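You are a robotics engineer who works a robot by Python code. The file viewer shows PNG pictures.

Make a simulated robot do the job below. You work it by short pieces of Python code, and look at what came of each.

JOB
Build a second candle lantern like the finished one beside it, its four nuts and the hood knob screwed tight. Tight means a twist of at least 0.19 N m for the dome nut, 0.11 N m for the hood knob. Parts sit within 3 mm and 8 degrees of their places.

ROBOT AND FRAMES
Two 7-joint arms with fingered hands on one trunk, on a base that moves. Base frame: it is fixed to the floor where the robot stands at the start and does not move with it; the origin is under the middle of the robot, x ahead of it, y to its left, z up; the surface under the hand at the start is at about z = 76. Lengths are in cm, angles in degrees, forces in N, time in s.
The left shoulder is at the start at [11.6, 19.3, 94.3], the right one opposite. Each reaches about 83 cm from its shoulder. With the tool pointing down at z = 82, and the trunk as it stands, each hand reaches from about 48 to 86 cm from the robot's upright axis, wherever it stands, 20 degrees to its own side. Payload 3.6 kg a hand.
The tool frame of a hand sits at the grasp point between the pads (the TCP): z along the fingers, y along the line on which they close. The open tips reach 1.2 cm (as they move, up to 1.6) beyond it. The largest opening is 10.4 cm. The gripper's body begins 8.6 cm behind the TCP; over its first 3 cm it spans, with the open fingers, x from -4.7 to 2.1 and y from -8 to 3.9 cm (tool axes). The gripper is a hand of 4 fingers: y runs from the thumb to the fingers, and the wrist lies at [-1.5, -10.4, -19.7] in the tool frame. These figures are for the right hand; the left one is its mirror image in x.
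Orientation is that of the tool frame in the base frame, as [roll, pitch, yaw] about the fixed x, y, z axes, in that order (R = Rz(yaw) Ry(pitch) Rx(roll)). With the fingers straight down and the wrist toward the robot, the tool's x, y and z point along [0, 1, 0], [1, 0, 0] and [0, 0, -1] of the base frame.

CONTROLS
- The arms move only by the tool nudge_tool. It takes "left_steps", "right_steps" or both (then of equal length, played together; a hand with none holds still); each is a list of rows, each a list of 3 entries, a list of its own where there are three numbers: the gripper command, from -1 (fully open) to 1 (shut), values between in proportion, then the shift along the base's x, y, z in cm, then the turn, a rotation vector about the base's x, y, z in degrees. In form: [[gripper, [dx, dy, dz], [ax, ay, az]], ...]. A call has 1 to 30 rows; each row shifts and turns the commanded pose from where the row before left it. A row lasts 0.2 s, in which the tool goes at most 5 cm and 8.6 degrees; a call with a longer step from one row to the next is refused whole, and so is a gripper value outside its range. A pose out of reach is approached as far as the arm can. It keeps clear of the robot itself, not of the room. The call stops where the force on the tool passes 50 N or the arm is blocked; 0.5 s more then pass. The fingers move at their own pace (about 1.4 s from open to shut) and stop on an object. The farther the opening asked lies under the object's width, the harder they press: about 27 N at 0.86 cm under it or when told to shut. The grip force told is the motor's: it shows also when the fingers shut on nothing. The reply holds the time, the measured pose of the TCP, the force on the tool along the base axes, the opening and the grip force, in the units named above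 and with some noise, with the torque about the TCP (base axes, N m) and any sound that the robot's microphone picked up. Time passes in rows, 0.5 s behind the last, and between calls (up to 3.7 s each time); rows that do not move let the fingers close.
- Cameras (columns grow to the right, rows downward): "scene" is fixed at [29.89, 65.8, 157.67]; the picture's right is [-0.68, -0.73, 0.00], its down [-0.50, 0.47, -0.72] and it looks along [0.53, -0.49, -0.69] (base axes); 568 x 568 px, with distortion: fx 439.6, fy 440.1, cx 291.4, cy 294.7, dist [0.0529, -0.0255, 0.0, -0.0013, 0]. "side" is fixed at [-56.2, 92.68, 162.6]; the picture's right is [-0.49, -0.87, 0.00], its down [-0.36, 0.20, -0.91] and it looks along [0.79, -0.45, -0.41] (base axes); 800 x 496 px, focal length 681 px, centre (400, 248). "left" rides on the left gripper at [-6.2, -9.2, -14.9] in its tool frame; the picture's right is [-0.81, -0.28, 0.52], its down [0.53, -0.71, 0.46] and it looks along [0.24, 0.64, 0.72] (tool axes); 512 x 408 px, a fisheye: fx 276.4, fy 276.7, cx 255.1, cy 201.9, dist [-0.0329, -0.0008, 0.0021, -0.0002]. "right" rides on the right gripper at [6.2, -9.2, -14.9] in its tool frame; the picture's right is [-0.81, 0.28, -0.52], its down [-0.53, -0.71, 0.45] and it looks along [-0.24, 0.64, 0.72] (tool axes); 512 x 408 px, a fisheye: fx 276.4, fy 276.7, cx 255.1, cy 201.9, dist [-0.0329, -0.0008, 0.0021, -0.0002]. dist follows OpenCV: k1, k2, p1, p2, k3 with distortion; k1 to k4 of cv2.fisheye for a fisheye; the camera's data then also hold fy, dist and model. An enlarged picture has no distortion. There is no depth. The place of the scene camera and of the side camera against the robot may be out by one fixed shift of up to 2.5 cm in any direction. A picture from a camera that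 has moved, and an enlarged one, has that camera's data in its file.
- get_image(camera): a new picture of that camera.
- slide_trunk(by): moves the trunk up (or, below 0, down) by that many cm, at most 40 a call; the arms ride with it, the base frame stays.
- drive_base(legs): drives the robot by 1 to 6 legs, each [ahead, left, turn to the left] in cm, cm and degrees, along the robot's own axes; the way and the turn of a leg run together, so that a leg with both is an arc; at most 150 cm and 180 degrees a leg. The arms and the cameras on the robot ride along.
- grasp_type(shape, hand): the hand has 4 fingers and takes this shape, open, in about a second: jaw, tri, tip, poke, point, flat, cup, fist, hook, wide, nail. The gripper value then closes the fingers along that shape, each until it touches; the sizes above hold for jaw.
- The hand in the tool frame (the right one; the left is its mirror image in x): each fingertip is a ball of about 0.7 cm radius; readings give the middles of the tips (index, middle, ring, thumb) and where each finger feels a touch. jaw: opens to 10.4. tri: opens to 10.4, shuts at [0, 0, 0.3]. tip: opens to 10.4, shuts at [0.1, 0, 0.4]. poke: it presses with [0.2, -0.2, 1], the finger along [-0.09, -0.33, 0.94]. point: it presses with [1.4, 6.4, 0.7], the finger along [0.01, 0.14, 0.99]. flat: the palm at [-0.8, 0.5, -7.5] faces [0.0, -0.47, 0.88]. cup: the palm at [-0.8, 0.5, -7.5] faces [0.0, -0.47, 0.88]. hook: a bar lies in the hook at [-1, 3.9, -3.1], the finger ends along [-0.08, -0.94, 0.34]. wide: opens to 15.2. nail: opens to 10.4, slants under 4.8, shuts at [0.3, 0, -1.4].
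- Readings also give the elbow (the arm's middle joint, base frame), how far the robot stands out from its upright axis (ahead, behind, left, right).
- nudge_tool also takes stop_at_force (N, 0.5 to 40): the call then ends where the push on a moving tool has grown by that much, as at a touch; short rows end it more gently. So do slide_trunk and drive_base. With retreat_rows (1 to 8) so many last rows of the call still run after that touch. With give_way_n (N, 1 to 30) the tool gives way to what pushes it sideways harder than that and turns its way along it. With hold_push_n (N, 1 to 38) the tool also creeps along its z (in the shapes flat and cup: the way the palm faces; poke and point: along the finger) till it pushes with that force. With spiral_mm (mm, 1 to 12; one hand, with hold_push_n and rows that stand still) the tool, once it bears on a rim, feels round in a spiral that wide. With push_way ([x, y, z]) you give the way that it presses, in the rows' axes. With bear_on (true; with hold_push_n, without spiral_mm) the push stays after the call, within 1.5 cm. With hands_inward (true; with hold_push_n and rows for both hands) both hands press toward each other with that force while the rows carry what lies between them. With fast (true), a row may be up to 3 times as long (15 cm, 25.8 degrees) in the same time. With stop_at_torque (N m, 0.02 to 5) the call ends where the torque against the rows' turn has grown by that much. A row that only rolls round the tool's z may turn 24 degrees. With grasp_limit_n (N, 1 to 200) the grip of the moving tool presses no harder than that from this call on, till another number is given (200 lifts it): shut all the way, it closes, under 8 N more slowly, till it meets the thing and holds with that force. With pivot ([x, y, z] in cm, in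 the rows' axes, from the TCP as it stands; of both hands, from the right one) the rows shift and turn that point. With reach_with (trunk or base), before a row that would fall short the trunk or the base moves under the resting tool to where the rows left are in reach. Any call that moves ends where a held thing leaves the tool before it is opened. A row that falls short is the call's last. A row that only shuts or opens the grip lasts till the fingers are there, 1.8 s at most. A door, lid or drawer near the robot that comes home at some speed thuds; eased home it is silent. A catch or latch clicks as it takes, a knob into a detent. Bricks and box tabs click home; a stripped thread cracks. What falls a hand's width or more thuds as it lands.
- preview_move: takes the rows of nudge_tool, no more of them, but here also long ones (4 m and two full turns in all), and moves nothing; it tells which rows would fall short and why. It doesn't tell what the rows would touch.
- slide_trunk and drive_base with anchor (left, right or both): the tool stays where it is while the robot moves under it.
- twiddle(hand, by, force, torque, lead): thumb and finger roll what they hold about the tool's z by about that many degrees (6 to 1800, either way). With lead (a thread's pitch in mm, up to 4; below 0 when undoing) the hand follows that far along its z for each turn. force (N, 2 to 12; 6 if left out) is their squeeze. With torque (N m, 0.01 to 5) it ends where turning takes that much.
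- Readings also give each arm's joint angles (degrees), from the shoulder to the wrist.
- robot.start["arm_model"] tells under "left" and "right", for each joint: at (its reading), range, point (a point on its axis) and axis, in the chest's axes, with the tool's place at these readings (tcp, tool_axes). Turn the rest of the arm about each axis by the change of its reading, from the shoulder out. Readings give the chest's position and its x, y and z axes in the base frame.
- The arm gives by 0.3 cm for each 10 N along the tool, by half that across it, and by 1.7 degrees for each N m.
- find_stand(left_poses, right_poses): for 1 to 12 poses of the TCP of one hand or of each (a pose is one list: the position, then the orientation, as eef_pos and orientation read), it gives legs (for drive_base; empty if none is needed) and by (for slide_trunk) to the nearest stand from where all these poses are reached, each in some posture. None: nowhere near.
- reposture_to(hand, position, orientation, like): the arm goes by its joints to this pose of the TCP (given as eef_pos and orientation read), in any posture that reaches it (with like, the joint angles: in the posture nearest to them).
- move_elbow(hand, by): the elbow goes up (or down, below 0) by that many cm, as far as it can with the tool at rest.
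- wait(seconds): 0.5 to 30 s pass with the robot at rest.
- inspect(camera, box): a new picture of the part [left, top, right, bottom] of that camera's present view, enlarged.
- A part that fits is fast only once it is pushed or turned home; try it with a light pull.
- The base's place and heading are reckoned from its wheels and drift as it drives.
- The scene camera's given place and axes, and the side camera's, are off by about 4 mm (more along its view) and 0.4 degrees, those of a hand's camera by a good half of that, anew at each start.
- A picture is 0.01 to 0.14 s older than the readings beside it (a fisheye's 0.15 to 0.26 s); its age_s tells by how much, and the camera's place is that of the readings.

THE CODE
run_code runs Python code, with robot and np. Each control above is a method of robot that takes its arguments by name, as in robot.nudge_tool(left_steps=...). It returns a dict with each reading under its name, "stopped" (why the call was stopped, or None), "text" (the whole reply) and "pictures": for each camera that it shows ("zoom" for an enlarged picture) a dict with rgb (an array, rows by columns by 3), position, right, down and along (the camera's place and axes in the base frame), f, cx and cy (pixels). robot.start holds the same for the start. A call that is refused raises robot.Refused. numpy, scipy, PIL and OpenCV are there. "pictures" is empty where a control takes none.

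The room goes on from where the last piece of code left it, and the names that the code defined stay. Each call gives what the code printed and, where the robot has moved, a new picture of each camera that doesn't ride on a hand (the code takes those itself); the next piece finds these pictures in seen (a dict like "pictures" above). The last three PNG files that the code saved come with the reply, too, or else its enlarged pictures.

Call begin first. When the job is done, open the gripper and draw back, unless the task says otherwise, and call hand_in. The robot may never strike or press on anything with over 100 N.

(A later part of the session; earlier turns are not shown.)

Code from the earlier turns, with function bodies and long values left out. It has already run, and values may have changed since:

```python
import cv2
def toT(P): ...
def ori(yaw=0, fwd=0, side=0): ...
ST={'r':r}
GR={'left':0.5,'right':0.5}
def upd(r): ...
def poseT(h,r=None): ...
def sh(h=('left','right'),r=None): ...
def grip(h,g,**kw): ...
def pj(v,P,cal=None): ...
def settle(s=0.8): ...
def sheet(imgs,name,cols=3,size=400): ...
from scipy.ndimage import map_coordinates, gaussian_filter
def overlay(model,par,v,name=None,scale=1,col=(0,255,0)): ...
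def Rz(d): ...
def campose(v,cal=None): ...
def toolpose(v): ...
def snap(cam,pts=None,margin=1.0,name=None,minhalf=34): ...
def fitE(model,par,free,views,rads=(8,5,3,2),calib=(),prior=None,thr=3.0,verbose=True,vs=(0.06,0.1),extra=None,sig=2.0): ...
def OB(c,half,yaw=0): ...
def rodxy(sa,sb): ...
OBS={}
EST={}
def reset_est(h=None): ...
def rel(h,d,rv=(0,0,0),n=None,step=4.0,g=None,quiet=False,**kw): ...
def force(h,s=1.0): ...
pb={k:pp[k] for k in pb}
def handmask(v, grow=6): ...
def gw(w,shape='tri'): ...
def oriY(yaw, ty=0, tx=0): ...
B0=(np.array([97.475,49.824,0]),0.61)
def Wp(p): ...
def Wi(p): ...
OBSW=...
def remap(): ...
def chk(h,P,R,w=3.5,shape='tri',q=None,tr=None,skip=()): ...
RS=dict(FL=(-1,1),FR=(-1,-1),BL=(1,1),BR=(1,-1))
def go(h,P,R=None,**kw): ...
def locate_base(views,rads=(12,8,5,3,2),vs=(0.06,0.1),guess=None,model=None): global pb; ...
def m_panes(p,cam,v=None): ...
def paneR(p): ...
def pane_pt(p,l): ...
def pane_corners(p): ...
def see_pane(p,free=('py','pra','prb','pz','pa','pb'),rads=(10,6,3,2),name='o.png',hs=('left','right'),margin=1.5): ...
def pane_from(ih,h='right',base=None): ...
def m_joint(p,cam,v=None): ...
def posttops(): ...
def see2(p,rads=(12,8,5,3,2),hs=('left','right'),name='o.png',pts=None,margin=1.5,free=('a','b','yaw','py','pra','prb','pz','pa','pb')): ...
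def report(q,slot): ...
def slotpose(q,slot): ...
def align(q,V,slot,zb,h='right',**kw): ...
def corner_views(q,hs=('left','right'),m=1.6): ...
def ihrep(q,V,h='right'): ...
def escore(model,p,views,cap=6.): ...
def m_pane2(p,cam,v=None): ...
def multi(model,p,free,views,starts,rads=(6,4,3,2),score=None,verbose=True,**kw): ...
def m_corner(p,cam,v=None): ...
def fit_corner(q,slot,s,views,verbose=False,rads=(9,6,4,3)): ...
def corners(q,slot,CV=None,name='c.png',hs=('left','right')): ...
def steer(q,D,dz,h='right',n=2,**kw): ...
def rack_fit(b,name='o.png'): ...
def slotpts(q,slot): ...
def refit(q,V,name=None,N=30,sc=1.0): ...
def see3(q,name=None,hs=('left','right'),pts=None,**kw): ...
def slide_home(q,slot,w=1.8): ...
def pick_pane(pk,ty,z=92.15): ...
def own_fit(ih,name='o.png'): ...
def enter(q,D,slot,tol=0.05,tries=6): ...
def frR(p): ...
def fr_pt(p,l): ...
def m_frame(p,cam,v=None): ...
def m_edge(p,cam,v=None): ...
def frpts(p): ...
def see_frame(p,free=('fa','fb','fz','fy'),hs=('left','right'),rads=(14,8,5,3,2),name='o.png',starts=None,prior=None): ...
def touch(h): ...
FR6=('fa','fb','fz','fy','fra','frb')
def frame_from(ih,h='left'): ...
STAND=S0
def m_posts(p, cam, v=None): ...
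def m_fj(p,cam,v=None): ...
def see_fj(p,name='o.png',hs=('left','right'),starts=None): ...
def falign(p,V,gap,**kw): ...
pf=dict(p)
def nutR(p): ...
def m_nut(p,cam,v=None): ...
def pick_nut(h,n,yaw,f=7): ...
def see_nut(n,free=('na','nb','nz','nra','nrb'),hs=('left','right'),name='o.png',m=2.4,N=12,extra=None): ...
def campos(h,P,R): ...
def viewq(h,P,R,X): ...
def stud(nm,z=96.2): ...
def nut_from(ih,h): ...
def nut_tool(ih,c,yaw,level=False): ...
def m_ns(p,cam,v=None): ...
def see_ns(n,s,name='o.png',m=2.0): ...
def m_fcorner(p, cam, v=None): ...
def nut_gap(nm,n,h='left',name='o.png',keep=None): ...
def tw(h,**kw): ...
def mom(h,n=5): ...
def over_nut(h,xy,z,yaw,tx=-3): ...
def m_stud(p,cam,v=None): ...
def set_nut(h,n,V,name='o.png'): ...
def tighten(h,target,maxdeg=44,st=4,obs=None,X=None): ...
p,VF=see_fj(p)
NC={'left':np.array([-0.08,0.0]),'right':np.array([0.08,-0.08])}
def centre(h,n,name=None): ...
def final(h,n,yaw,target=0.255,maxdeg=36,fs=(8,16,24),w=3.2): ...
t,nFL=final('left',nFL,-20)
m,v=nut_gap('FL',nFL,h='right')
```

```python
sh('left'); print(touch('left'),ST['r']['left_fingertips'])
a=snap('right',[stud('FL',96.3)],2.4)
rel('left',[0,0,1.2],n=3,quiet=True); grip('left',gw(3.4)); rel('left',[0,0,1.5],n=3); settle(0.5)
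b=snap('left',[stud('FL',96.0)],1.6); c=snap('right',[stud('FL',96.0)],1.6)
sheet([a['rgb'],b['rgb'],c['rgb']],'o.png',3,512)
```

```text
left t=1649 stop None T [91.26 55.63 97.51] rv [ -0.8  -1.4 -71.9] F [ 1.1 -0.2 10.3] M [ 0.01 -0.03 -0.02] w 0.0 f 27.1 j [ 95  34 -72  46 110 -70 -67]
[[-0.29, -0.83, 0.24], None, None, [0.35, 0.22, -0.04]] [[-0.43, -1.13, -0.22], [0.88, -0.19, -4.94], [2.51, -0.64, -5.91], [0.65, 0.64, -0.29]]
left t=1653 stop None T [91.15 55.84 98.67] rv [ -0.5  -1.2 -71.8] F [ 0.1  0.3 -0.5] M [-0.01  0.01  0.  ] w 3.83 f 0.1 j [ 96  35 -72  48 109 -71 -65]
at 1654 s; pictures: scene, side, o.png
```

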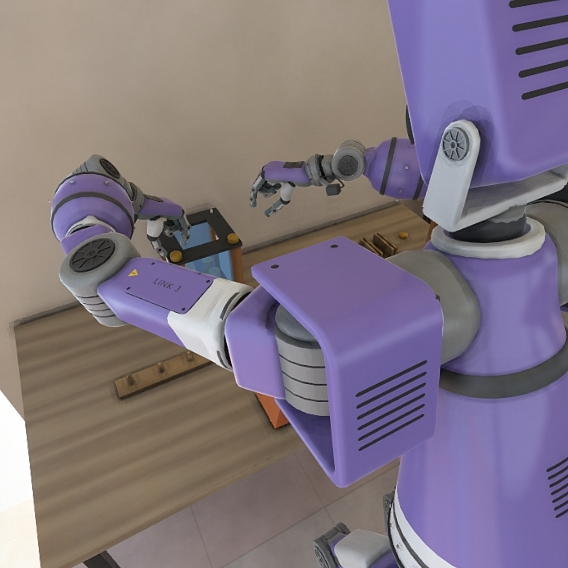

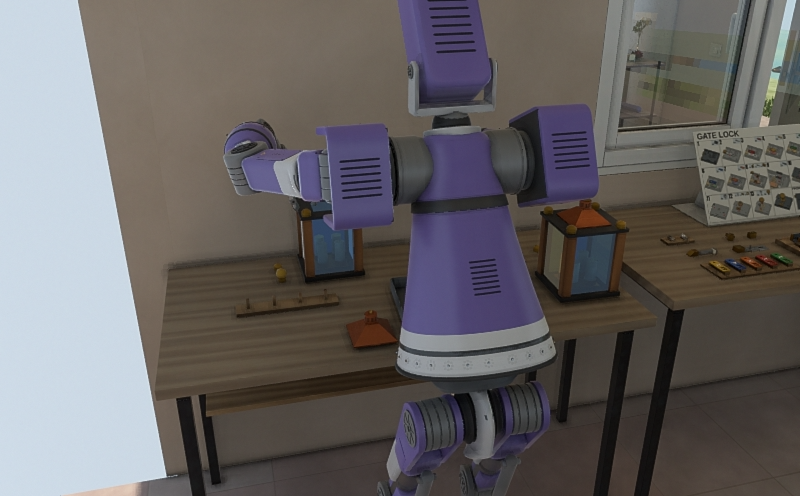

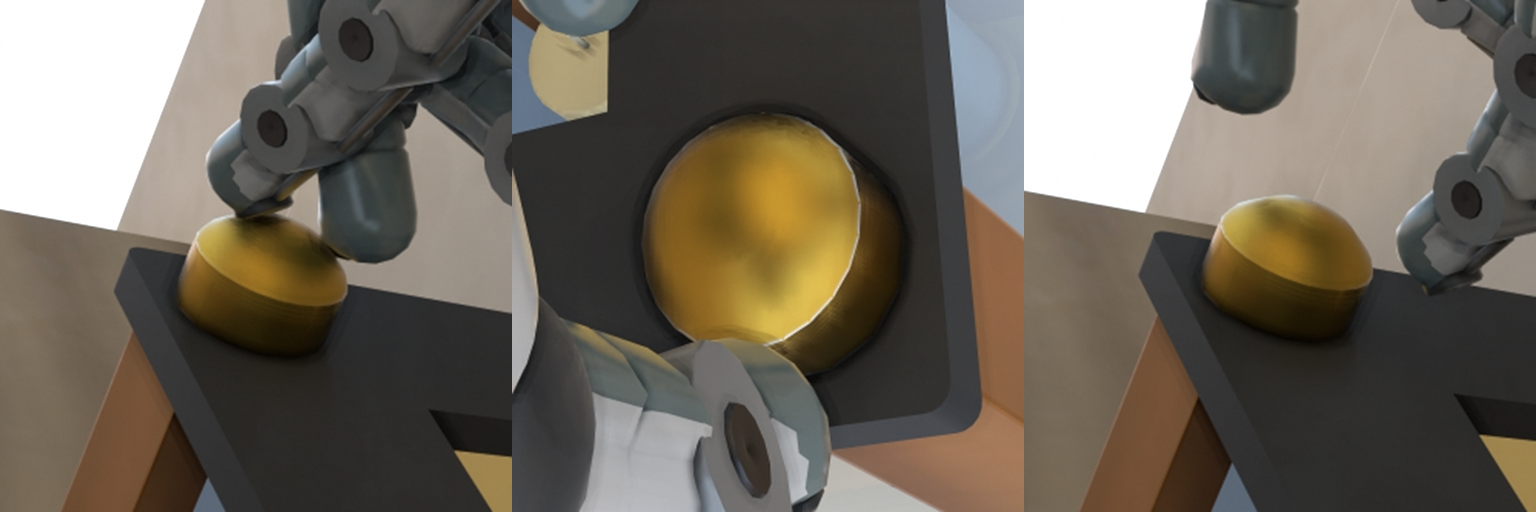

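```python
def facet(v,n,N=None,plot=None):
    cam=campose(v)[0]; c=np.array([n['na'],n['nb'],n['nz']+n['nh']]); a0=np.arctan2(*(cam-c)[1::-1])
    ph=a0+np.radians(np.arange(-85,85,1.0)); rr=np.arange(1.08,1.38,0.004)
    P=c+np.stack([np.cos(ph)[:,None]*rr,np.sin(ph)[:,None]*rr,0*ph[:,None]*rr],-1)
    uv=pj(v,P.reshape(-1,3)); g=gaussian_filter(v['rgb'].astype(float),(0.7,0.7,0))
    I=np.stack([map_coordinates(g[...,k],[uv[:,1],uv[:,0]],order=1,mode='nearest') for k in range(3)],-1).reshape(len(ph),len(rr),3)
    L=I.sum(2); D=L[:,:-6]-L[:,6:]; i=D.argmax(1); st=D.max(1); r_=rr[3:-3][i]
    gold=(I[np.arange(len(ph)),np.clip(i-8,0,None),0]>1.25*I[np.arange(len(ph)),np.clip(i-8,0,None),2]); ok=(st>40)&gold
    best=[]
    for N_ in ([N] if N else range(10,26)):
        for p0 in np.arange(0,360/N_,0.25):
            x=((np.degrees(ph)-p0)%(360/N_))-180/N_; poly=1.24*np.cos(np.pi/N_)/np.cos(np.radians(x)); w=ok.copy()
            for it in range(2):
                A=np.stack([ph*0+1,np.cos(ph),np.sin(ph),np.cos(2*ph)*0.5,np.sin(2*ph)*0.5],1); co=np.linalg.lstsq(A[w],(r_-poly)[w],rcond=None)[0]; e=r_-poly-A@co; w=ok&(np.abs(e)<0.025)
            best.append((np.minimum(e[ok]**2,0.015**2).mean()**.5,N_,p0))
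    best.sort(); return best[0]+(int(ok.sum()),)
nn=fitE(m_nut,dict(nFL,nra=0,nrb=0),['na','nb'],[b],rads=(14,8,4,3),vs=None)
print(facet(b,nn))
```

```text
na=90.955(0.01) nb=55.764(0.01) | n,med [(36, 0.52)]
(np.float64(0.0028429762543955043), 24, np.float64(0.25), 133)
at 1654 s; pictures: none, as the robot has not moved
```

```python
def phase(h,n):
    v=snap(h,[[n['na'],n['nb'],n['nz']+0.6]],1.6)
    g=v['rgb'].astype(float); fing=(g[...,2]>g[...,0]*0.92)&(g.sum(2)>150); v['mask']=cv2.dilate(cv2.morphologyEx(fing.astype(np.uint8),cv2.MORPH_OPEN,np.ones((7,7),np.uint8)),np.ones((7,7),np.uint8))>0
    nn=fitE(m_nut,dict(n,nra=0,nrb=0),['na','nb'],[v],rads=(18,10,5,3),vs=None,verbose=False); e,_,p0,k=facet(v,nn,24)
    return '%.1f(%.3f,%d)'%(p0,e,k)
def tighten(h,target,maxdeg=44,st=4,n=None):
    tot=0; last=0; F=force(h,0.5)[0]
    if n: print('phase',phase(h,n))
    while tot<maxdeg:
        s_=st if last<target-0.03 else st*0.75
        d=np.r_[F[:2]*0.02,0] if np.linalg.norm(F[:2])>1.5 else np.zeros(3)
        if abs(F[2]-0.7)>1.0: d[2]=np.clip((F[2]-0.7)*0.025,-0.08,0.08)
        r=rel(h,d,[0,0,-s_],n=2,quiet=True,stop_at_torque=0.2); tot+=s_; m0=toT(r[h+'_moment'])[2]
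        F,M=mom(h,3); last=M[2]; T=touch(h)
        print('%.0f deg  Mz %.3f (%.2f) F'%(tot,M[2],m0),F.round(1),'z %.2f'%poseT(h)[0][2],T and [t for t in T if t],'ph',phase(h,n) if n else '',r['stopped'] or '',[l for l in (r['text']+'\n'+ST['r']['text']).split('\n') if 'sound' in l or 'heard' in l])
        if M[2]>target or not T or not T[0] or not T[3] or np.linalg.norm(F)>7: break
    return last
def final(h,n,yaw,target=0.25,maxdeg=40,fs=(8,16,24),w=3.2):
    grip(h,gw(w)); 
    if poseT(h)[0][2]<97: rel(h,[0,0,0.35],n=2,quiet=True)
    P,R=over_nut(h,[n['na'],n['nb']],97.0,yaw,-1); go(h,P,R,astep=6,step=1); settle(0.5)
    n,d=centre(h,n); rel(h,d+[0,0,-0.1],n=2,quiet=True); print('phase before',phase(h,n))
    r=rel(h,[0,0,-0.8],n=8,stop_at_force=2,quiet=True); print('touch down',r['stopped'] is not None,poseT(h)[0],touch(h))
    rel(h,[0,0,0.1],n=1,quiet=True); settle(0.5)
    n,d=centre(h,n)
    if np.linalg.norm(d)>0.07: rel(h,d,n=2,quiet=True); settle(0.5)
    for f in fs:
        grip(h,1,grasp_limit_n=f); F,M=mom(h,2); T=touch(h); print(f,'N',F.round(1),M.round(2),T)
        if not T or not T[0] or not T[3] or max(abs(T[0][1]),abs(T[3][1]))>1.55 or max(T[0][2],T[3][2])>0.62 or np.linalg.norm(F[:2])>4.5: print('bad grip'); grip(h,gw(w)); return None,n
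    t=tighten(h,target,maxdeg,n=n); grip(h,gw(w)); settle(0.5); print('released, phase',phase(h,n)); return t,n
t,nFL=final('left',nFL,-20)
```

```text
score 1.98 {'na': 91.1, 'nb': 55.68, 'nz': 95.28}
nut in tool [-0.05 -0.03  0.81] shift [-0.01  0.03  0.  ]
phase before 0.2(0.003,170)
touch down True [91.15 55.73 96.7 ] [[-0.36, 2.59, 1.21], None, None, None]
score 2.29 {'na': 91.05, 'nb': 55.72, 'nz': 95.4}
nut in tool [ 0.03 -0.14  0.43] shift [-0.1   0.15  0.  ]
8 N [0.3 0.9 0.2] [-0.02  0.02  0.02] [[-0.11, 1.25, 0.29], None, None, [-0.07, -1.2, 0.17]]
16 N [0.9 1.8 0. ] [-0.01  0.    0.06] [[-0.1, 1.28, 0.32], None, None, [0.07, -1.2, 0.2]]
24 N [0.4 2.2 0.4] [ 0.02 -0.01  0.06] [[-0.13, 1.23, 0.26], None, None, [0.02, -1.2, 0.14]]
phase 1.2(0.002,92)
4 deg  Mz 0.117 (0.13) F [0.1 3.3 0.2] z 96.59 [[-0.06, 1.28, 0.41], [-0.11, -1.28, 0.21]] ph 1.5(0.003,89)  []
8 deg  Mz 0.137 (0.17) F [-0.9  0.5 -0.8] z 96.56 [[-0.03, 1.31, 0.29], [-0.1, -1.16, 0.24]] ph 12.8(0.002,93)  []
12 deg  Mz 0.090 (0.20) F [2.5 4.  0.2] z 96.59 [[-0.11, 1.29, 0.34], [0.14, -1.34, 0.38]] ph 12.0(0.003,112)  []
16 deg  Mz 0.043 (0.05) F [ 2.2  3.9 -0.2] z 96.65 [[-0.12, 1.34, 0.32], [-0.14, -1.3, 0.29]] ph 11.8(0.003,110)  []
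20 deg  Mz 0.047 (0.08) F [2.9 4.  0. ] z 96.64 [[-0.17, 1.3, 0.33], [-0.3, -1.15, 0.33]] ph 12.5(0.002,103)  []
24 deg  Mz 0.133 (0.11) F [ 2.5  3.4 -0.3] z 96.54 [[-0.17, 1.33, 0.3], [-0.45, -1.23, 0.4]] ph 12.5(0.003,101)  []
28 deg  Mz 0.070 (0.10) F [11.3 -1.5  1.8] z 97.04 [[-0.08, 0.84, 0.42]] ph 13.0(0.003,169)  []
released, phase 13.2(0.004,44)
at 1688 s; pictures: scene, side, 2527_zoom.png, 2533_zoom.png, 2537_zoom.png
```

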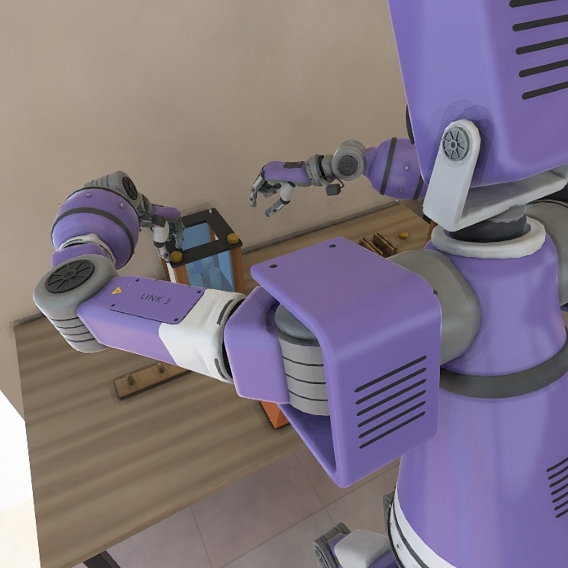

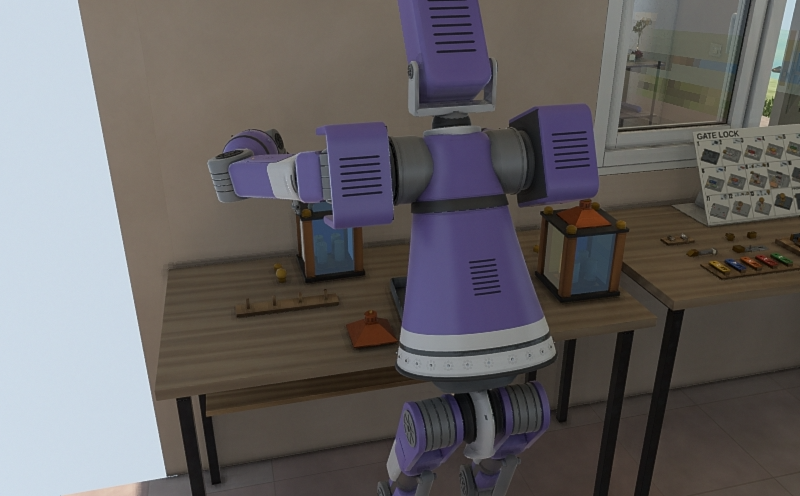

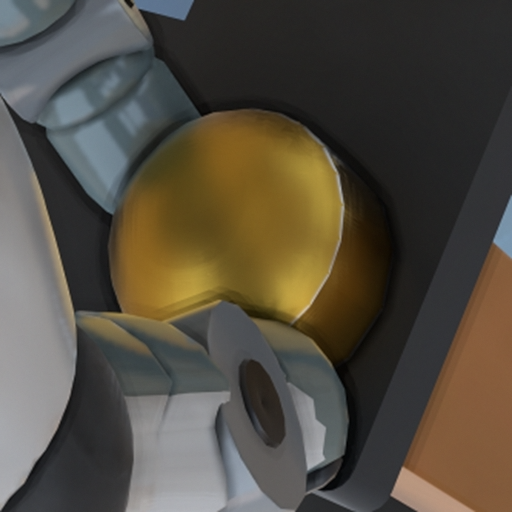

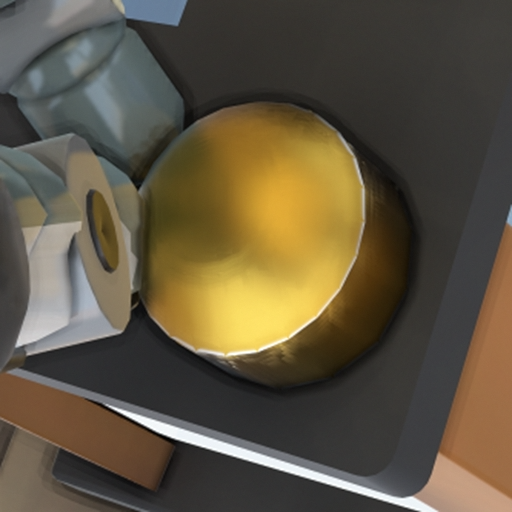

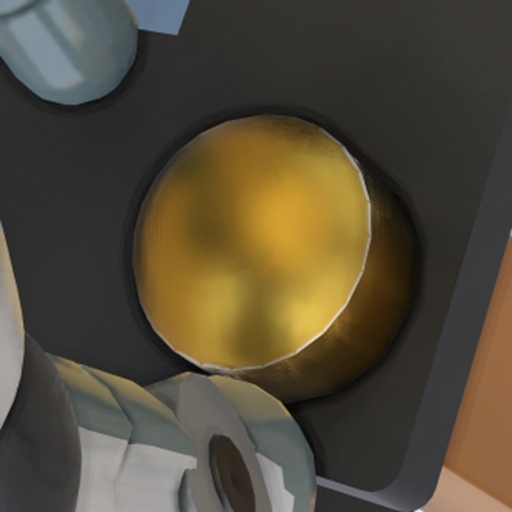

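```python
rel('left',[0,0,4],step=1); upd(robot.grasp_type(shape='tri',hand='left')); GR['left']=-1; reset_est('left'); grip('left',gw(3.2)); settle(0.5); print(ST['r']['left_fingertips'])
NC={'left':np.array([-0.02,0.08]),'right':np.array([0.02,0.05])}
def tighten(h,target,maxdeg=44,st=4,n=None):
    tot=0; last=0; F=force(h,0.5)[0]
    if n: print('phase',phase(h,n))
    while tot<maxdeg:
        s_=st if last<target-0.05 else st*0.6
        d=np.zeros(3)
        if abs(F[2]-0.7)>1.5: d[2]=np.clip((F[2]-0.7)*0.02,-0.06,0.04)
        r=rel(h,d,[0,0,-s_],n=2,quiet=True,stop_at_torque=0.2); tot+=s_; m0=toT(r[h+'_moment'])[2]
        F,M=mom(h,3); last=M[2]; T=touch(h)
        print('%.0f deg  Mz %.3f (%.2f) F'%(tot,M[2],m0),F.round(1),'z %.2f'%poseT(h)[0][2],T and [t for t in T if t],'ph',phase(h,n) if n else '',r['stopped'] or '',[l for l in (r['text']+'\n'+ST['r']['text']).split('\n') if 'sound' in l or 'heard' in l])
        if M[2]>target or not T or not T[0] or not T[3] or np.linalg.norm(F)>9: break
    return last
def final(h,n,yaw,target=0.25,maxdeg=40,fs=(8,16,22),w=3.2):
    grip(h,gw(w)); 
    if poseT(h)[0][2]<97: rel(h,[0,0,0.35],n=2,quiet=True)
    P,R=over_nut(h,[n['na'],n['nb']],97.0,yaw,-1); go(h,P,R,astep=6,step=1); settle(0.5)
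    n,d=centre(h,n); rel(h,d+[0,0,-0.1],n=2,quiet=True); print('phase before',phase(h,n))
    r=rel(h,[0,0,-0.8],n=8,stop_at_force=2,quiet=True); print('touch down',r['stopped'] is not None,poseT(h)[0],touch(h))
    rel(h,[0,0,0.1],n=1,quiet=True); settle(0.5)
    n,d=centre(h,n)
    if np.linalg.norm(d)>0.07: rel(h,d,n=2,quiet=True); settle(0.5)
    for f in fs:
        grip(h,1,grasp_limit_n=f); F,M=mom(h,2); T=touch(h); print(f,'N',F.round(1),M.round(2),T)
        if not T or not T[0] or not T[3] or max(abs(t[1]) for t in T if t)>1.55 or max(t[2] for t in T if t)>0.62 or np.linalg.norm(F[:2])>5.5: print('bad grip'); grip(h,gw(w)); return None,n
    t=tighten(h,target,maxdeg,n=n); grip(h,gw(w)); settle(0.5); print('released, phase',phase(h,n)); return t,n
t,nFL=final('left',nFL,-20)
m,v=nut_gap('FL',nFL,h='right'); print(m['nz'])
```

```text
left t=1689 stop None T [ 91.14  56.26 100.47] rv [ -0.4  -0.8 -47.7] F [ 0.2 -0.4  0.3] M [-0.01  0.01 -0.01] w 3.32 f 0.1 j [ 96  44 -75  69  96 -57 -28]
[[-0.8, 2.37, 0.45], [0.88, 2.35, 0.27], [2.51, -0.73, -5.59], [0.06, -2.5, 0.29]]
score 1.69 {'na': 90.81, 'nb': 55.67, 'nz': 95.44}
nut in tool [-0.17 -0.26  0.8 ] shift [-0.37 -0.03  0.  ]
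phase before 12.5(0.003,162)
touch down True [90.73 55.69 96.47] [None, [1.25, 2.31, 1.24], None, None]
score 2.34 {'na': 90.74, 'nb': 55.66, 'nz': 95.44}
nut in tool [-0.05 -0.05  0.41] shift [-0.13  0.02  0.  ]
8 N [ 2.5 -1.3  0. ] [ 0.   -0.04 -0.02] [[-0.67, 1.04, 0.39], [0.82, 1.03, 0.33], None, [-0.03, -1.21, 0.1]]
16 N [ 3.5 -1.7 -0.1] [ 0.   -0.08 -0.02] [[-0.57, 0.97, 0.33], [0.82, 1.07, 0.38], None, [0.01, -1.16, 0.1]]
22 N [ 2.7 -1.9 -0.2] [-0.05 -0.13 -0.  ] [[-0.75, 1.12, 0.56], [0.85, 1.14, 0.34], None, [0.02, -1.14, 0.19]]
phase 13.2(0.002,82)
4 deg  Mz 0.077 (0.09) F [ 2.  -0.6  0.1] z 96.59 [[-0.65, 1.04, 0.5], [0.79, 1.16, 0.29], [-0.03, -1.1, 0.15]] ph 14.0(0.002,78)  []
8 deg  Mz 0.110 (0.09) F [ 3.5 -1.4  0.4] z 96.60 [[-0.71, 1.14, 0.53], [0.8, 1.12, 0.3], [-0.1, -1.12, 0.08]] ph 13.8(0.002,78)  []
12 deg  Mz 0.227 (0.23) F [ 2.1 -1.9  0.1] z 96.62 [[-0.67, 1.12, 0.45], [0.72, 1.12, 0.25], [-0.12, -1.23, 0.23]] ph 13.0(0.002,79)  []
14 deg  Mz 0.280 (0.28) F [ 1.2 -3.4  0.1] z 96.61 [[-0.71, 1.08, 0.49], [0.74, 1.05, 0.32], [-0.04, -1.19, 0.2]] ph 12.0(0.002,81)  []
released, phase 10.8(0.003,165)
95.38058155333593
at 1718 s; pictures: scene, side, o.png
```

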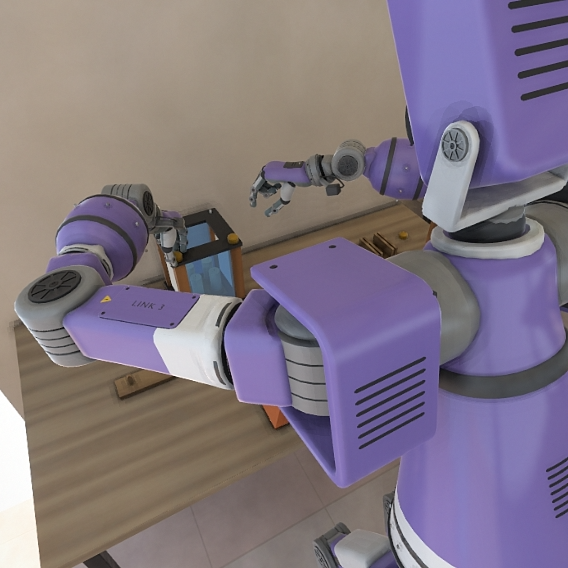

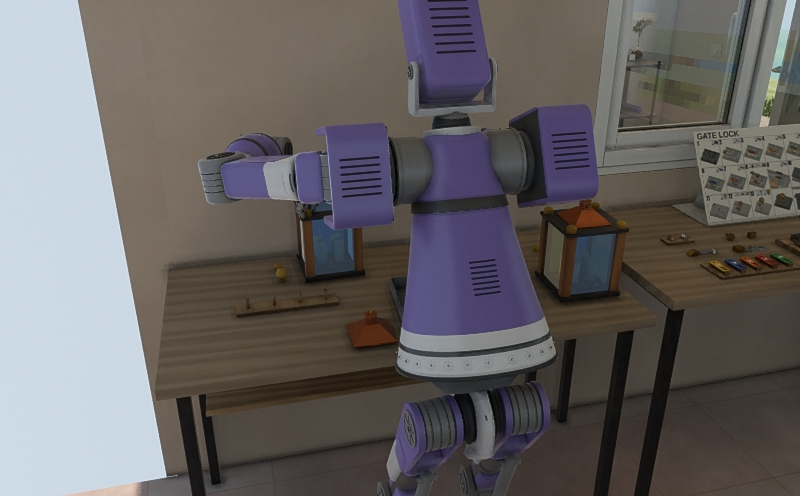

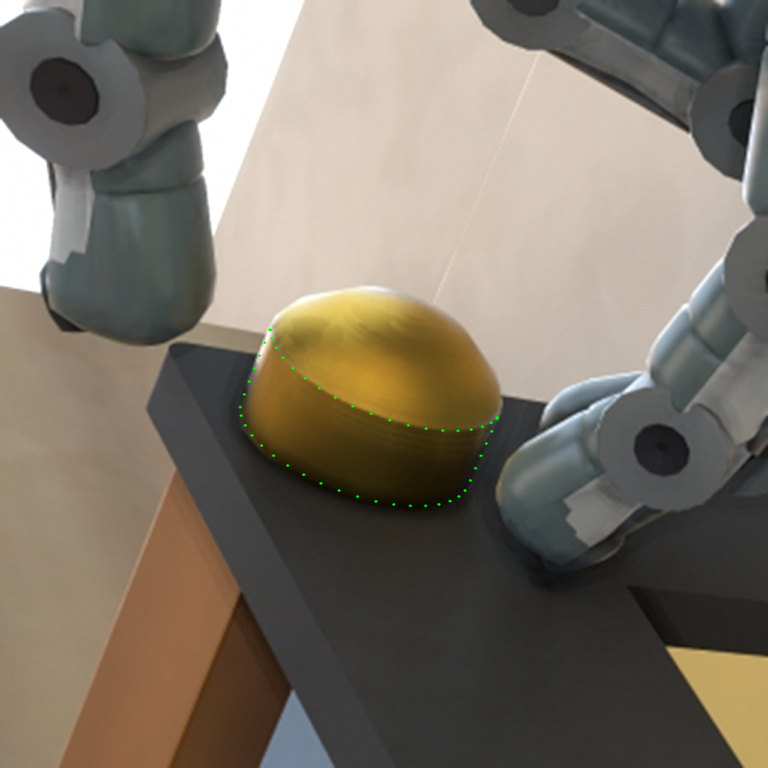

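```python
rel('left',[0,0,6],step=1.5); go('left',[90,64,106],ori(-40,5,-8)); go('right',[92,27,105],ori(50,0,12)); settle()
p=dict(pf,fz=95.35,fa=pf['fa']-0.15); 
pts=np.vstack([frpts(p),posttops()-[0,0,17]]); V=[handmask(snap(h,pts,1.0)) for h in('left','right')]
q_=dict(pb); q_.update(p)
q_=multi(m_frame,q_,FR6,V,[{},dict(fa=-0.2),dict(fy=1),dict(fy=-1)],rads=(12,8,5,3,2),thr=1.5)
q_.update(a=q_['fa'],b=q_['fb'],yaw=q_['fy']+0.6)
q_=fitE(m_fj,q_,['a','b','yaw']+list(FR6),V,rads=(6,4,3,2),thr=1.5)
sheet([overlay(m_fj,q_,x,scale=2) for x in V],'o.png',2,800); print(ST['r']['robot x, y, heading'])
```

```text
left t=1719 stop None T [ 90.64  55.78 102.68] rv [ -0.7  -1.2 -34.7] F [-1.2 -0.2 -0.1] M [-0.01  0.02 -0.01] w 3.43 f 0.1 j [100  48 -80  80  86 -54  -4]
score 2.41 {'fa': 97.72, 'fb': 49.09, 'fz': 95.4, 'fy': 0.3, 'fra': 0.08, 'frb': -0.1}
a=97.685(0.06) b=49.071(0.06) yaw=0.911(0.08) fa=97.725(0.05) fb=49.095(0.06) fz=95.338(0.03) fy=0.302(0.12) fra=0.087(0.13) frb=-0.112(0.12) | n,med [(425, 0.46), (458, 0.5)]
[36.7, 27.38, -15.2]
at 1722 s; pictures: scene, side, o.png
```

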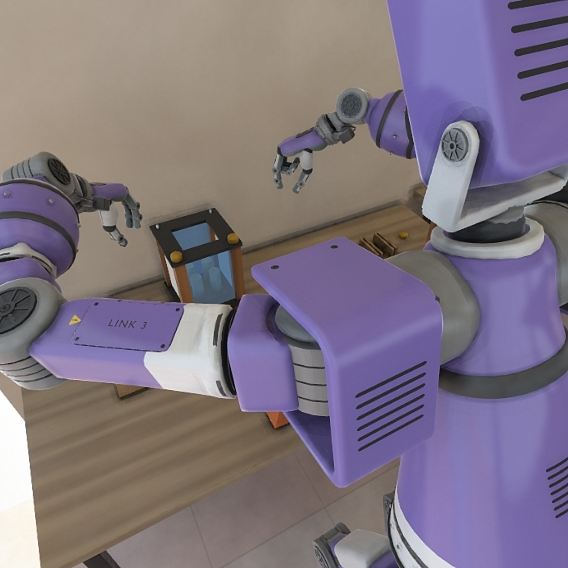

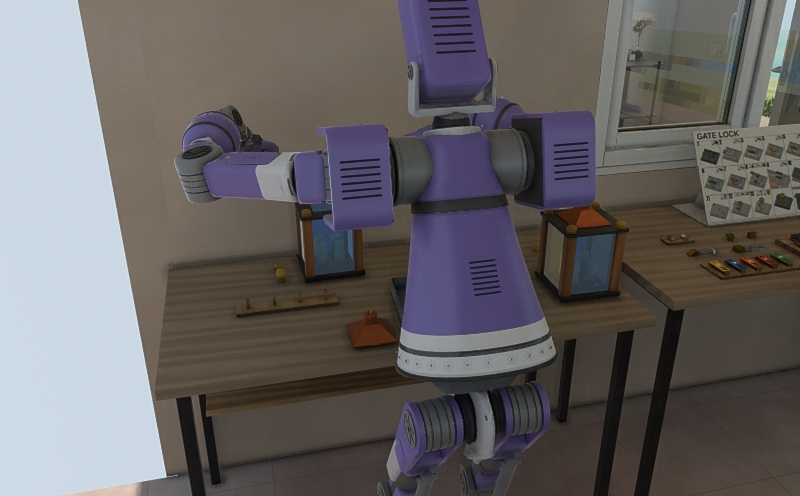

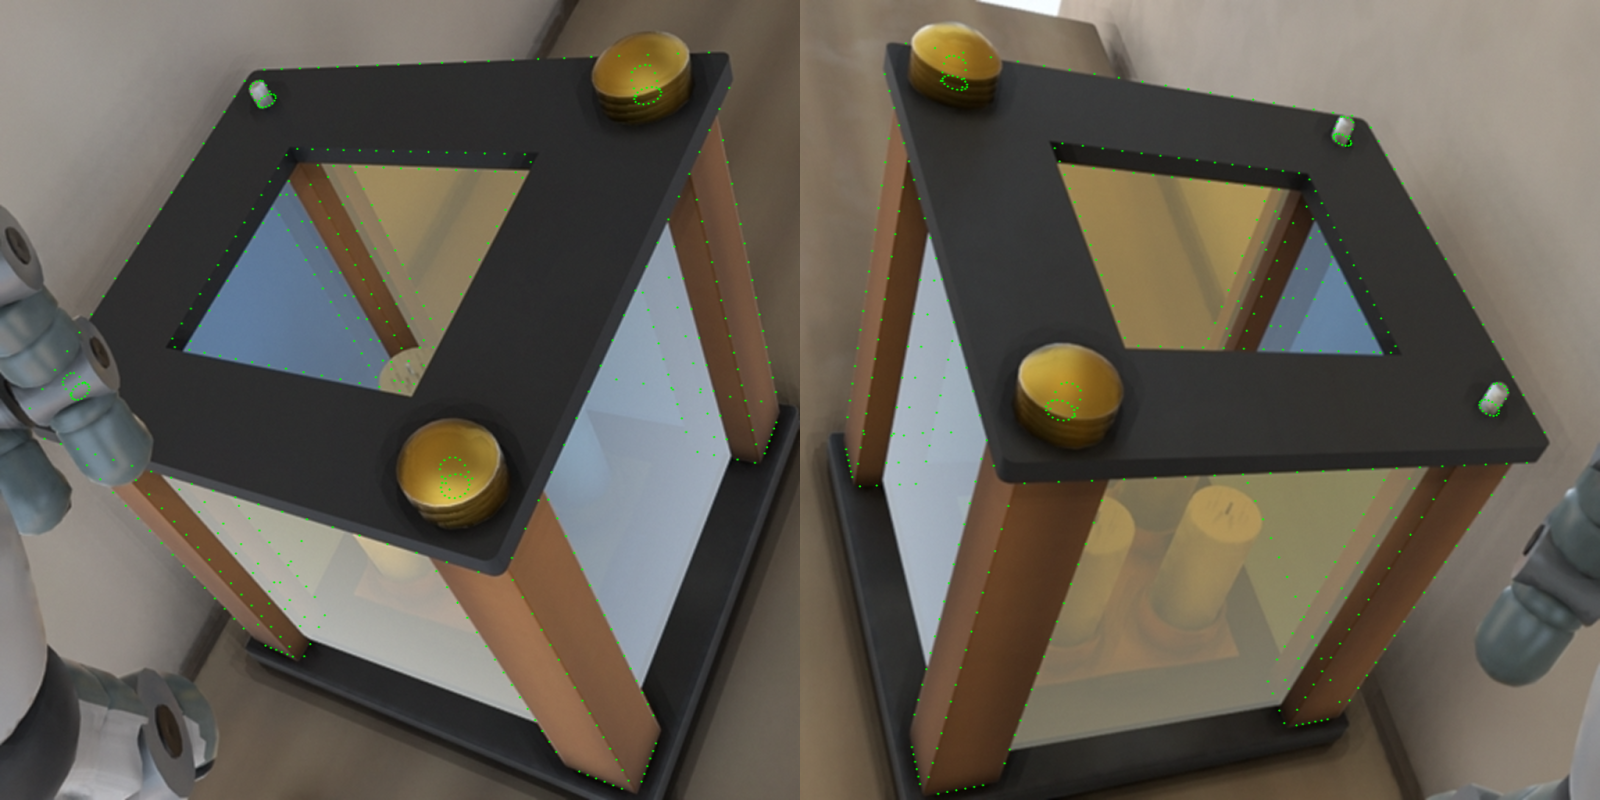

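```python
print(pb, Wp([99.2,65.2,76]),Wp([92.6,-12.7,76]),Wp([92.18,64.24,76]))
```

```text
{'a': np.float64(97.8632305038664), 'b': np.float64(48.93451498756464), 'yaw': np.float64(-0.04709552218776952), 'zb': 77.22, 'hb': np.float64(8.541082220693674), 's': np.float64(6.799086794242293), 'hr': np.float64(0.39751885271137166), 'zt': np.float64(96.14247466255418), 'rs': np.float64(0.3031678920318812)} [99.76 64.29 76.  ] [ 92.27 -13.53  76.  ] [92.73 63.41 76.  ]
at 1722 s; pictures: none, as the robot has not moved
```

```python
c0=Wi([q_['a'],q_['b'],0]); B0=(c0,B0[1]+q_['yaw']-pb['yaw']); pb.update(a=q_['a'],b=q_['b'],yaw=q_['yaw']); pf=dict(q_)
def relocate(hs=('left','right'),name='o.png',rads=(25,16,10,6,3,2)):
    global pf
    p=dict(pf); pts=np.vstack([frpts(p),posttops()-[0,0,17]]); V=[handmask(snap(h,pts,1.5)) for h in hs]
    S=[{}]+[dict(fa=x,fb=y) for x in(-.5,0,.5) for y in(-.5,0,.5) if x or y]
    p=multi(m_frame,p,('fa','fb','fy'),V,S,rads=rads,thr=1.5,verbose=False)
    p.update(a=p['fa'],b=p['fb'],yaw=p['fy']+0.6)
    p=fitE(m_fj,p,['a','b','yaw','fa','fb','fz','fy'],V,rads=(6,4,3,2),thr=1.5)
    pb.update(a=p['a'],b=p['b'],yaw=p['yaw']); pf=p; remap2()
    if name: sheet([overlay(m_fj,p,x,scale=2) for x in V],name,2,700)
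    return V
def remap2():
    remap()
    for n,(sa,sb) in RS.items(): OBS['rod'+n]=OB([*rodxy(sa,sb),86.6],[1.25,1.25,10.6],pb['yaw'])
    OBS['top']=OB([pb['a'],pb['b'],85.7],[8.5,8.5,9.6],pb['yaw']); OBS['panes']=OB(Wp([90,4.5,78]),[5.5,11,2])
remap2()
S0=STAND
for st in [(42,39),(42,33)]:
    STAND=st; print(st)
    for yaw in (15,30,45,60):
        print(' BL left',yaw,chk('left',stud('BL',96.5),ori(yaw),3.2,'tri',skip=('top','rodBL'),q=[100,30,-90,80,40,-70,90]))
    for yaw in (-15,-30,-45,-60,-75):
        print(' BR right',yaw,chk('right',stud('BR',96.5),ori(yaw),3.2,'tri',skip=('top','rodBR'),q=[100,0,-90,60,40,-70,90]))
    for yaw in (0,-30,-60): print(' n3 left',yaw,chk('left',[99.8,64.5,77.2],ori(yaw),3.3,'tip',q=[100,30,-90,80,40,-70,60]))
    for yaw in (30,0,-30,-60): print(' n4 right',yaw,chk('right',[92.3,-13.3,77.2],ori(yaw),3.3,'tip',q=[100,50,-90,60,70,-50,30]))
STAND=S0
```

```text
(42, 39)
 BL left 15 (0.0, [101, 37, -92, 85, 48, -68, 74], [(-0.4, 'wall', 30), (8.4, 'rodFL', 22), (10.8, 'rodBR', 22)])
 BL left 30 (0.01, [101, 32, -91, 82, 46, -79, 87], [(0.3, 'wall', 30), (8.7, 'rodFL', 22), (10.0, 'rodBR', 22)])
 BL left 45 (0.01, [100, 27, -90, 77, 46, -88, 98], [(1.1, 'wall', 26), (9.2, 'rodFL', 22), (9.3, 'rodBR', 22)])
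 BL left 60 (0.01, [100, 21, -88, 69, 46, -96, 107], [(1.7, 'wall', 26), (8.7, 'rodBR', 22), (9.8, 'rodFL', 33)])
 BR right -15 (0.0, [101, 5, -91, 65, 46, -77, 82], [(-0.8, 'wall', 30), (8.4, 'rodFR', 22), (10.7, 'rodBL', 22)])
 BR right -30 (0.01, [100, -1, -90, 57, 45, -85, 92], [(-0.1, 'wall', 30), (8.7, 'rodFR', 22), (9.9, 'rodBL', 22)])
 BR right -45 (0.0, [100, -9, -89, 43, 45, -90, 100], [(0.7, 'wall', 26), (9.2, 'rodBL', 22), (9.3, 'rodFR', 22)])
 BR right -60 (0.31, [101, -21, -90, 20, 47, -91, 104], [(1.3, 'wall', 26), (8.7, 'rodBL', 22), (9.8, 'rodFR', 33)])
 BR right -75 (2.12, [101, -21, -90, 20, 50, -95, 116], [(-0.6, 'wall', 0), (8.4, 'rodBL', 22), (9.5, 'rodFR', 33)])
 n3 left 0 (0.0, [79, 44, -94, 74, 36, -34, 62], [(-1.2, 'top', 0), (-0.8, 'rodFL', 0), (5.2, 'wall', 26)])
 n3 left -30 (0.01, [84, 43, -102, 63, 98, -19, -17], [(3.9, 'top', 20), (4.4, 'rodBL', 20), (4.8, 'wall', 12)])
 n3 left -60 (0.01, [77, 34, -80, 38, 122, -49, -80], [(2.7, 'top', 26), (3.5, 'rodBL', 26), (4.7, 'wall', 12)])
 n4 right 30 (0.53, [70, 45, -63, 11, 131, -56, -92], [(-2.4, 'modeltop', 37), (-2.3, 'modelhood', 36), (-1.8, 'model', 35)])
 n4 right 0 (0.0, [66, 62, -79, 52, 115, -21, -32], [(-6.0, 'modeltop', 36), (-3.0, 'modelhood', 35), (-1.1, 'model', 35)])
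 n4 right -30 (0.01, [75, 64, -94, 65, 45, -25, 69], [(-3.7, 'modeltop', 36), (-2.1, 'modelhood', 35), (-0.5, 'model', 35)])
 n4 right -60 (0.0, [78, 58, -95, 64, 40, -49, 99], [(-0.5, 'model', 35), (0.1, 'modelhood', 36), (0.4, 'modeltop', 37)])
(42, 33)
 BL left 15 (0.0, [101, 44, -92, 86, 50, -64, 68], [(-0.4, 'wall', 30), (8.4, 'rodFL', 22), (10.8, 'rodBR', 22)])
 BL left 30 (0.0, [101, 40, -91, 84, 47, -74, 82], [(0.3, 'wall', 30), (8.7, 'rodFL', 22), (10.0, 'rodBR', 22)])
 BL left 45 (0.01, [100, 35, -90, 79, 46, -84, 94], [(1.1, 'wall', 26), (9.2, 'rodFL', 22), (9.3, 'rodBR', 22)])
 BL left 60 (0.0, [100, 29, -89, 72, 47, -93, 104], [(1.7, 'wall', 26), (8.7, 'rodBR', 22), (9.8, 'rodFL', 33)])
 BR right -15 (0.0, [101, -7, -91, 51, 46, -76, 81], [(-0.8, 'wall', 30), (8.4, 'rodFR', 22), (10.7, 'rodBL', 22)])
 BR right -30 (0.0, [100, -16, -90, 38, 45, -81, 89], [(-0.1, 'wall', 30), (8.7, 'rodFR', 22), (9.9, 'rodBL', 22)])
 BR right -45 (1.05, [100, -21, -90, 28, 45, -86, 98], [(0.7, 'wall', 26), (9.2, 'rodBL', 22), (9.3, 'rodFR', 22)])
 BR right -60 (2.87, [100, -21, -90, 28, 47, -91, 110], [(1.3, 'wall', 26), (8.7, 'rodBL', 22), (9.8, 'rodFR', 33)])
 BR right -75 (4.64, [101, -21, -90, 28, 51, -95, 122], [(-0.6, 'wall', 0), (8.4, 'rodBL', 22), (9.5, 'rodFR', 33)])
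 n3 left 0 (0.01, [80, 48, -95, 69, 45, -27, 52], [(-1.2, 'top', 0), (-0.8, 'rodFL', 0), (5.2, 'wall', 26)])
 n3 left -30 (0.0, [78, 46, -90, 55, 112, -26, -41], [(3.9, 'top', 20), (4.4, 'rodBL', 20), (4.8, 'wall', 12)])
 n3 left -60 (0.22, [79, 26, -75, 11, 127, -61, -98], [(2.7, 'top', 26), (3.5, 'rodBL', 26), (4.7, 'wall', 12)])
 n4 right 30 (0.0, [64, 58, -70, 47, 128, -39, -72], [(-5.7, 'modeltop', 37), (-2.3, 'modelhood', 36), (-1.4, 'model', 35)])
 n4 right 0 (0.01, [77, 65, -98, 68, 81, -13, 13], [(-5.5, 'modeltop', 36), (-2.0, 'modelhood', 35), (-0.4, 'model', 34)])
 n4 right -30 (0.01, [75, 63, -94, 76, 32, -35, 83], [(-5.2, 'modeltop', 36), (-2.1, 'modelhood', 35), (-0.5, 'model', 35)])
 n4 right -60 (0.0, [78, 57, -95, 74, 35, -57, 107], [(-2.6, 'modeltop', 37), (-0.9, 'modelhood', 36), (-0.6, 'model', 35)])
at 1722 s; pictures: none, as the robot has not moved
```

```python
print(OBSW)
for st in [(42,42),(42,46),(42,50)]:
    STAND=st; print(st)
    for yaw in (-45,-60,-75,-90):
        for q0 in ([100,50,-90,60,70,-50,30],[130,40,-130,60,90,-60,60]):
            print(' n4 right',yaw,chk('right',[92.3,-13.3,77.2],ori(yaw),3.3,'tip',q=q0))
    for yaw in (-45,-65): print(' BR right',yaw,chk('right',stud('BR',96.5),ori(yaw),3.2,'tri',skip=('top','rodBR'),q=[100,0,-90,60,40,-70,90])[:2])
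    for yaw in (30,60): print(' BL left',yaw,chk('left',stud('BL',96.5),ori(yaw),3.2,'tri',skip=('top','rodBL'),q=[100,30,-90,80,40,-70,90])[:2])
STAND=S0
```

```text
{'wall': ([119.0, 40, 120], [10, 150, 80]), 'panes': ([90, 4.1, 84.7], [6.2, 8.2, 8.7]), 'model': ([68.5, -13, 86], [8.9, 8.9, 10.7]), 'modeltop': ([68.5, -13, 100], [2.5, 2.5, 5.5]), 'modelhood': ([68.5, -13, 97], [5, 5, 2])}
(42, 42)
 n4 right -45 (0.0, [76, 61, -95, 59, 45, -33, 80], [(-0.6, 'model', 35), (-0.5, 'modelhood', 35), (-0.4, 'modeltop', 36)])
 n4 right -45 (0.01, [99, 55, -139, 59, 50, -22, 102], [(0.7, 'model', 35), (1.0, 'modeltop', 36), (1.1, 'modelhood', 35)])
 n4 right -60 (0.01, [77, 58, -95, 58, 44, -44, 94], [(-0.5, 'model', 35), (0.8, 'modelhood', 36), (1.8, 'modeltop', 36)])
 n4 right -60 (0.01, [100, 50, -142, 58, 59, -31, 110], [(1.3, 'model', 35), (2.2, 'panes', 21), (3.4, 'modelhood', 35)])
 n4 right -75 (0.0, [78, 53, -94, 53, 47, -54, 102], [(0.5, 'model', 35), (1.9, 'panes', 21), (2.5, 'modelhood', 36)])
 n4 right -75 (0.0, [98, 46, -141, 53, 70, -40, 114], [(1.9, 'panes', 21), (2.6, 'model', 35), (5.3, 'modelhood', 36)])
 n4 right -90 (0.0, [79, 47, -93, 42, 51, -62, 108], [(1.6, 'model', 36), (1.9, 'panes', 22), (4.5, 'modelhood', 36)])
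 n4 right -90 (0.0, [95, 41, -139, 42, 82, -49, 114], [(1.9, 'panes', 22), (3.9, 'model', 36), (6.7, 'modelhood', 36)])
 BR right -45 (0.01, [100, -2, -89, 52, 45, -92, 101])
 BR right -65 (0.01, [100, -17, -87, 23, 45, -94, 106])
 BL left 30 (0.0, [101, 28, -91, 81, 45, -81, 89])
 BL left 60 (0.0, [100, 17, -88, 66, 46, -97, 109])
(42, 46)
 n4 right -45 (0.0, [76, 59, -95, 47, 58, -26, 66], [(-0.8, 'model', 35), (0.4, 'modelhood', 35), (1.8, 'modeltop', 36)])
 n4 right -45 (0.01, [95, 53, -140, 47, 72, -14, 82], [(0.4, 'model', 35), (1.8, 'modelhood', 35), (2.6, 'panes', 21)])
 n4 right -60 (0.01, [77, 56, -94, 46, 52, -37, 83], [(-0.4, 'model', 35), (2.1, 'modelhood', 36), (2.2, 'panes', 21)])
 n4 right -60 (0.01, [95, 50, -140, 46, 72, -25, 95], [(1.2, 'model', 35), (2.2, 'panes', 21), (3.9, 'modelhood', 35)])
 n4 right -75 (0.0, [78, 51, -93, 40, 53, -47, 92], [(1.2, 'model', 35), (1.9, 'panes', 21), (4.2, 'modelhood', 36)])
 n4 right -75 (0.01, [93, 45, -138, 40, 80, -36, 100], [(1.9, 'panes', 21), (2.4, 'model', 35), (5.7, 'modelhood', 36)])
 n4 right -90 (0.01, [78, 41, -91, 24, 57, -54, 95], [(1.9, 'panes', 22), (3.0, 'model', 36), (6.6, 'modelhood', 36)])
 n4 right -90 (0.01, [87, 38, -133, 24, 92, -46, 98], [(1.9, 'panes', 22), (4.2, 'model', 35), (7.7, 'modelhood', 36)])
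 BR right -45 (0.0, [100, 5, -89, 61, 45, -92, 102])
 BR right -65 (0.0, [100, -5, -87, 42, 45, -99, 110])
 BL left 30 (0.0, [101, 22, -91, 78, 45, -83, 91])
 BL left 60 (0.0, [100, 10, -88, 61, 46, -98, 110])
(42, 50)
 n4 right -45 (0.01, [73, 52, -89, 26, 84, -23, 33], [(-0.9, 'model', 35), (1.8, 'modelhood', 35), (2.6, 'panes', 21)])
 n4 right -45 (0.01, [81, 51, -118, 26, 109, -17, 31], [(-0.5, 'model', 35), (2.1, 'modelhood', 35), (2.6, 'panes', 21)])
 n4 right -60 (0.01, [75, 49, -91, 26, 68, -31, 61], [(0.4, 'model', 35), (2.2, 'panes', 21), (4.0, 'modelhood', 35)])
 n4 right -60 (0.01, [84, 47, -129, 26, 97, -24, 63], [(1.1, 'model', 35), (2.2, 'panes', 21), (4.7, 'modelhood', 35)])
 n4 right -75 (0.22, [76, 40, -88, 11, 66, -38, 69], [(1.9, 'panes', 21), (2.6, 'model', 35), (7.2, 'modelhood', 35)])
 n4 right -75 (0.22, [80, 39, -125, 11, 100, -35, 69], [(1.9, 'panes', 21), (2.6, 'model', 35), (7.2, 'modelhood', 35)])
 n4 right -90 (1.39, [78, 36, -102, 7, 75, -45, 84], [(1.9, 'panes', 22), (4.2, 'model', 35), (8.2, 'modelhood', 36)])
 n4 right -90 (1.35, [81, 37, -128, 11, 98, -43, 86], [(1.9, 'panes', 22), (4.4, 'model', 35), (8.2, 'wall', 0)])
 BR right -45 (0.0, [100, 12, -89, 67, 45, -92, 101])
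 BR right -65 (0.01, [99, 3, -87, 51, 46, -100, 111])
 BL left 30 (0.01, [101, 16, -91, 74, 45, -84, 92])
 BL left 60 (0.0, [100, 3, -88, 54, 46, -98, 110])
at 1722 s; pictures: none, as the robot has not moved
```

```python
for st in [(42,40),(42,43)]:
    STAND=st; print(st)
    for yaw in (-60,-75,-90):
        for ty in (-10,-20):
            R=oriY(yaw,ty); print(' n4',yaw,ty,(R@[-1.5,-10.4,-19.7]).round(0),chk('right',[92.3,-13.3,77.2],R,3.3,'tip',q=[120,40,-120,60,90,-60,60],skip=('panes',)))
STAND=S0
```

```text
(42, 40)
 n4 -60 -10 [-4. 10. 20.] (0.0, [97, 46, -136, 55, 63, -44, 100], [(2.7, 'model', 35), (5.0, 'modelhood', 36), (6.1, 'modeltop', 36)])
 n4 -60 -20 [-1. 12. 19.] (0.0, [94, 39, -136, 45, 71, -51, 88], [(4.2, 'model', 36), (7.3, 'modelhood', 36), (9.2, 'modeltop', 37)])
 n4 -75 -10 [-1. 11. 20.] (0.0, [94, 41, -133, 45, 75, -52, 101], [(3.7, 'model', 36), (6.4, 'modelhood', 36), (8.1, 'modeltop', 37)])
 n4 -75 -20 [ 2. 11. 19.] (0.01, [85, 28, -129, 17, 86, -59, 78], [(5.1, 'model', 36), (6.2, 'wall', 0), (9.4, 'modelhood', 36)])
 n4 -90 -10 [ 2. 10. 20.] (0.01, [88, 32, -129, 24, 87, -60, 96], [(4.3, 'model', 36), (5.5, 'wall', 0), (8.1, 'modelhood', 36)])
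 n4 -90 -20 [ 5. 10. 19.] (1.9, [82, 24, -130, 5, 96, -66, 81], [(3.1, 'wall', 0), (6.0, 'model', 36), (10.5, 'modelhood', 36)])
(42, 43)
 n4 -60 -10 [-4. 10. 20.] (0.0, [95, 46, -135, 48, 68, -40, 92], [(2.6, 'model', 35), (5.3, 'modelhood', 36), (6.8, 'modeltop', 36)])
 n4 -60 -20 [-1. 12. 19.] (0.01, [91, 38, -134, 35, 76, -48, 79], [(4.0, 'model', 36), (7.6, 'modelhood', 36), (9.8, 'wall', 0)])
 n4 -75 -10 [-1. 11. 20.] (0.0, [91, 40, -131, 35, 80, -49, 92], [(3.7, 'model', 36), (6.9, 'modelhood', 36), (8.5, 'wall', 0)])
 n4 -75 -20 [ 2. 11. 19.] (0.81, [83, 29, -128, 11, 88, -56, 73], [(5.4, 'model', 36), (6.2, 'wall', 0), (10.0, 'modelhood', 36)])
 n4 -90 -10 [ 2. 10. 20.] (0.64, [83, 30, -125, 11, 91, -58, 87], [(4.8, 'model', 36), (5.5, 'wall', 0), (9.1, 'modelhood', 36)])
 n4 -90 -20 [ 5. 10. 19.] (2.78, [86, 30, -134, 16, 95, -62, 85], [(3.1, 'wall', 0), (6.4, 'model', 36), (11.2, 'modelhood', 36)])
at 1722 s; pictures: none, as the robot has not moved
```

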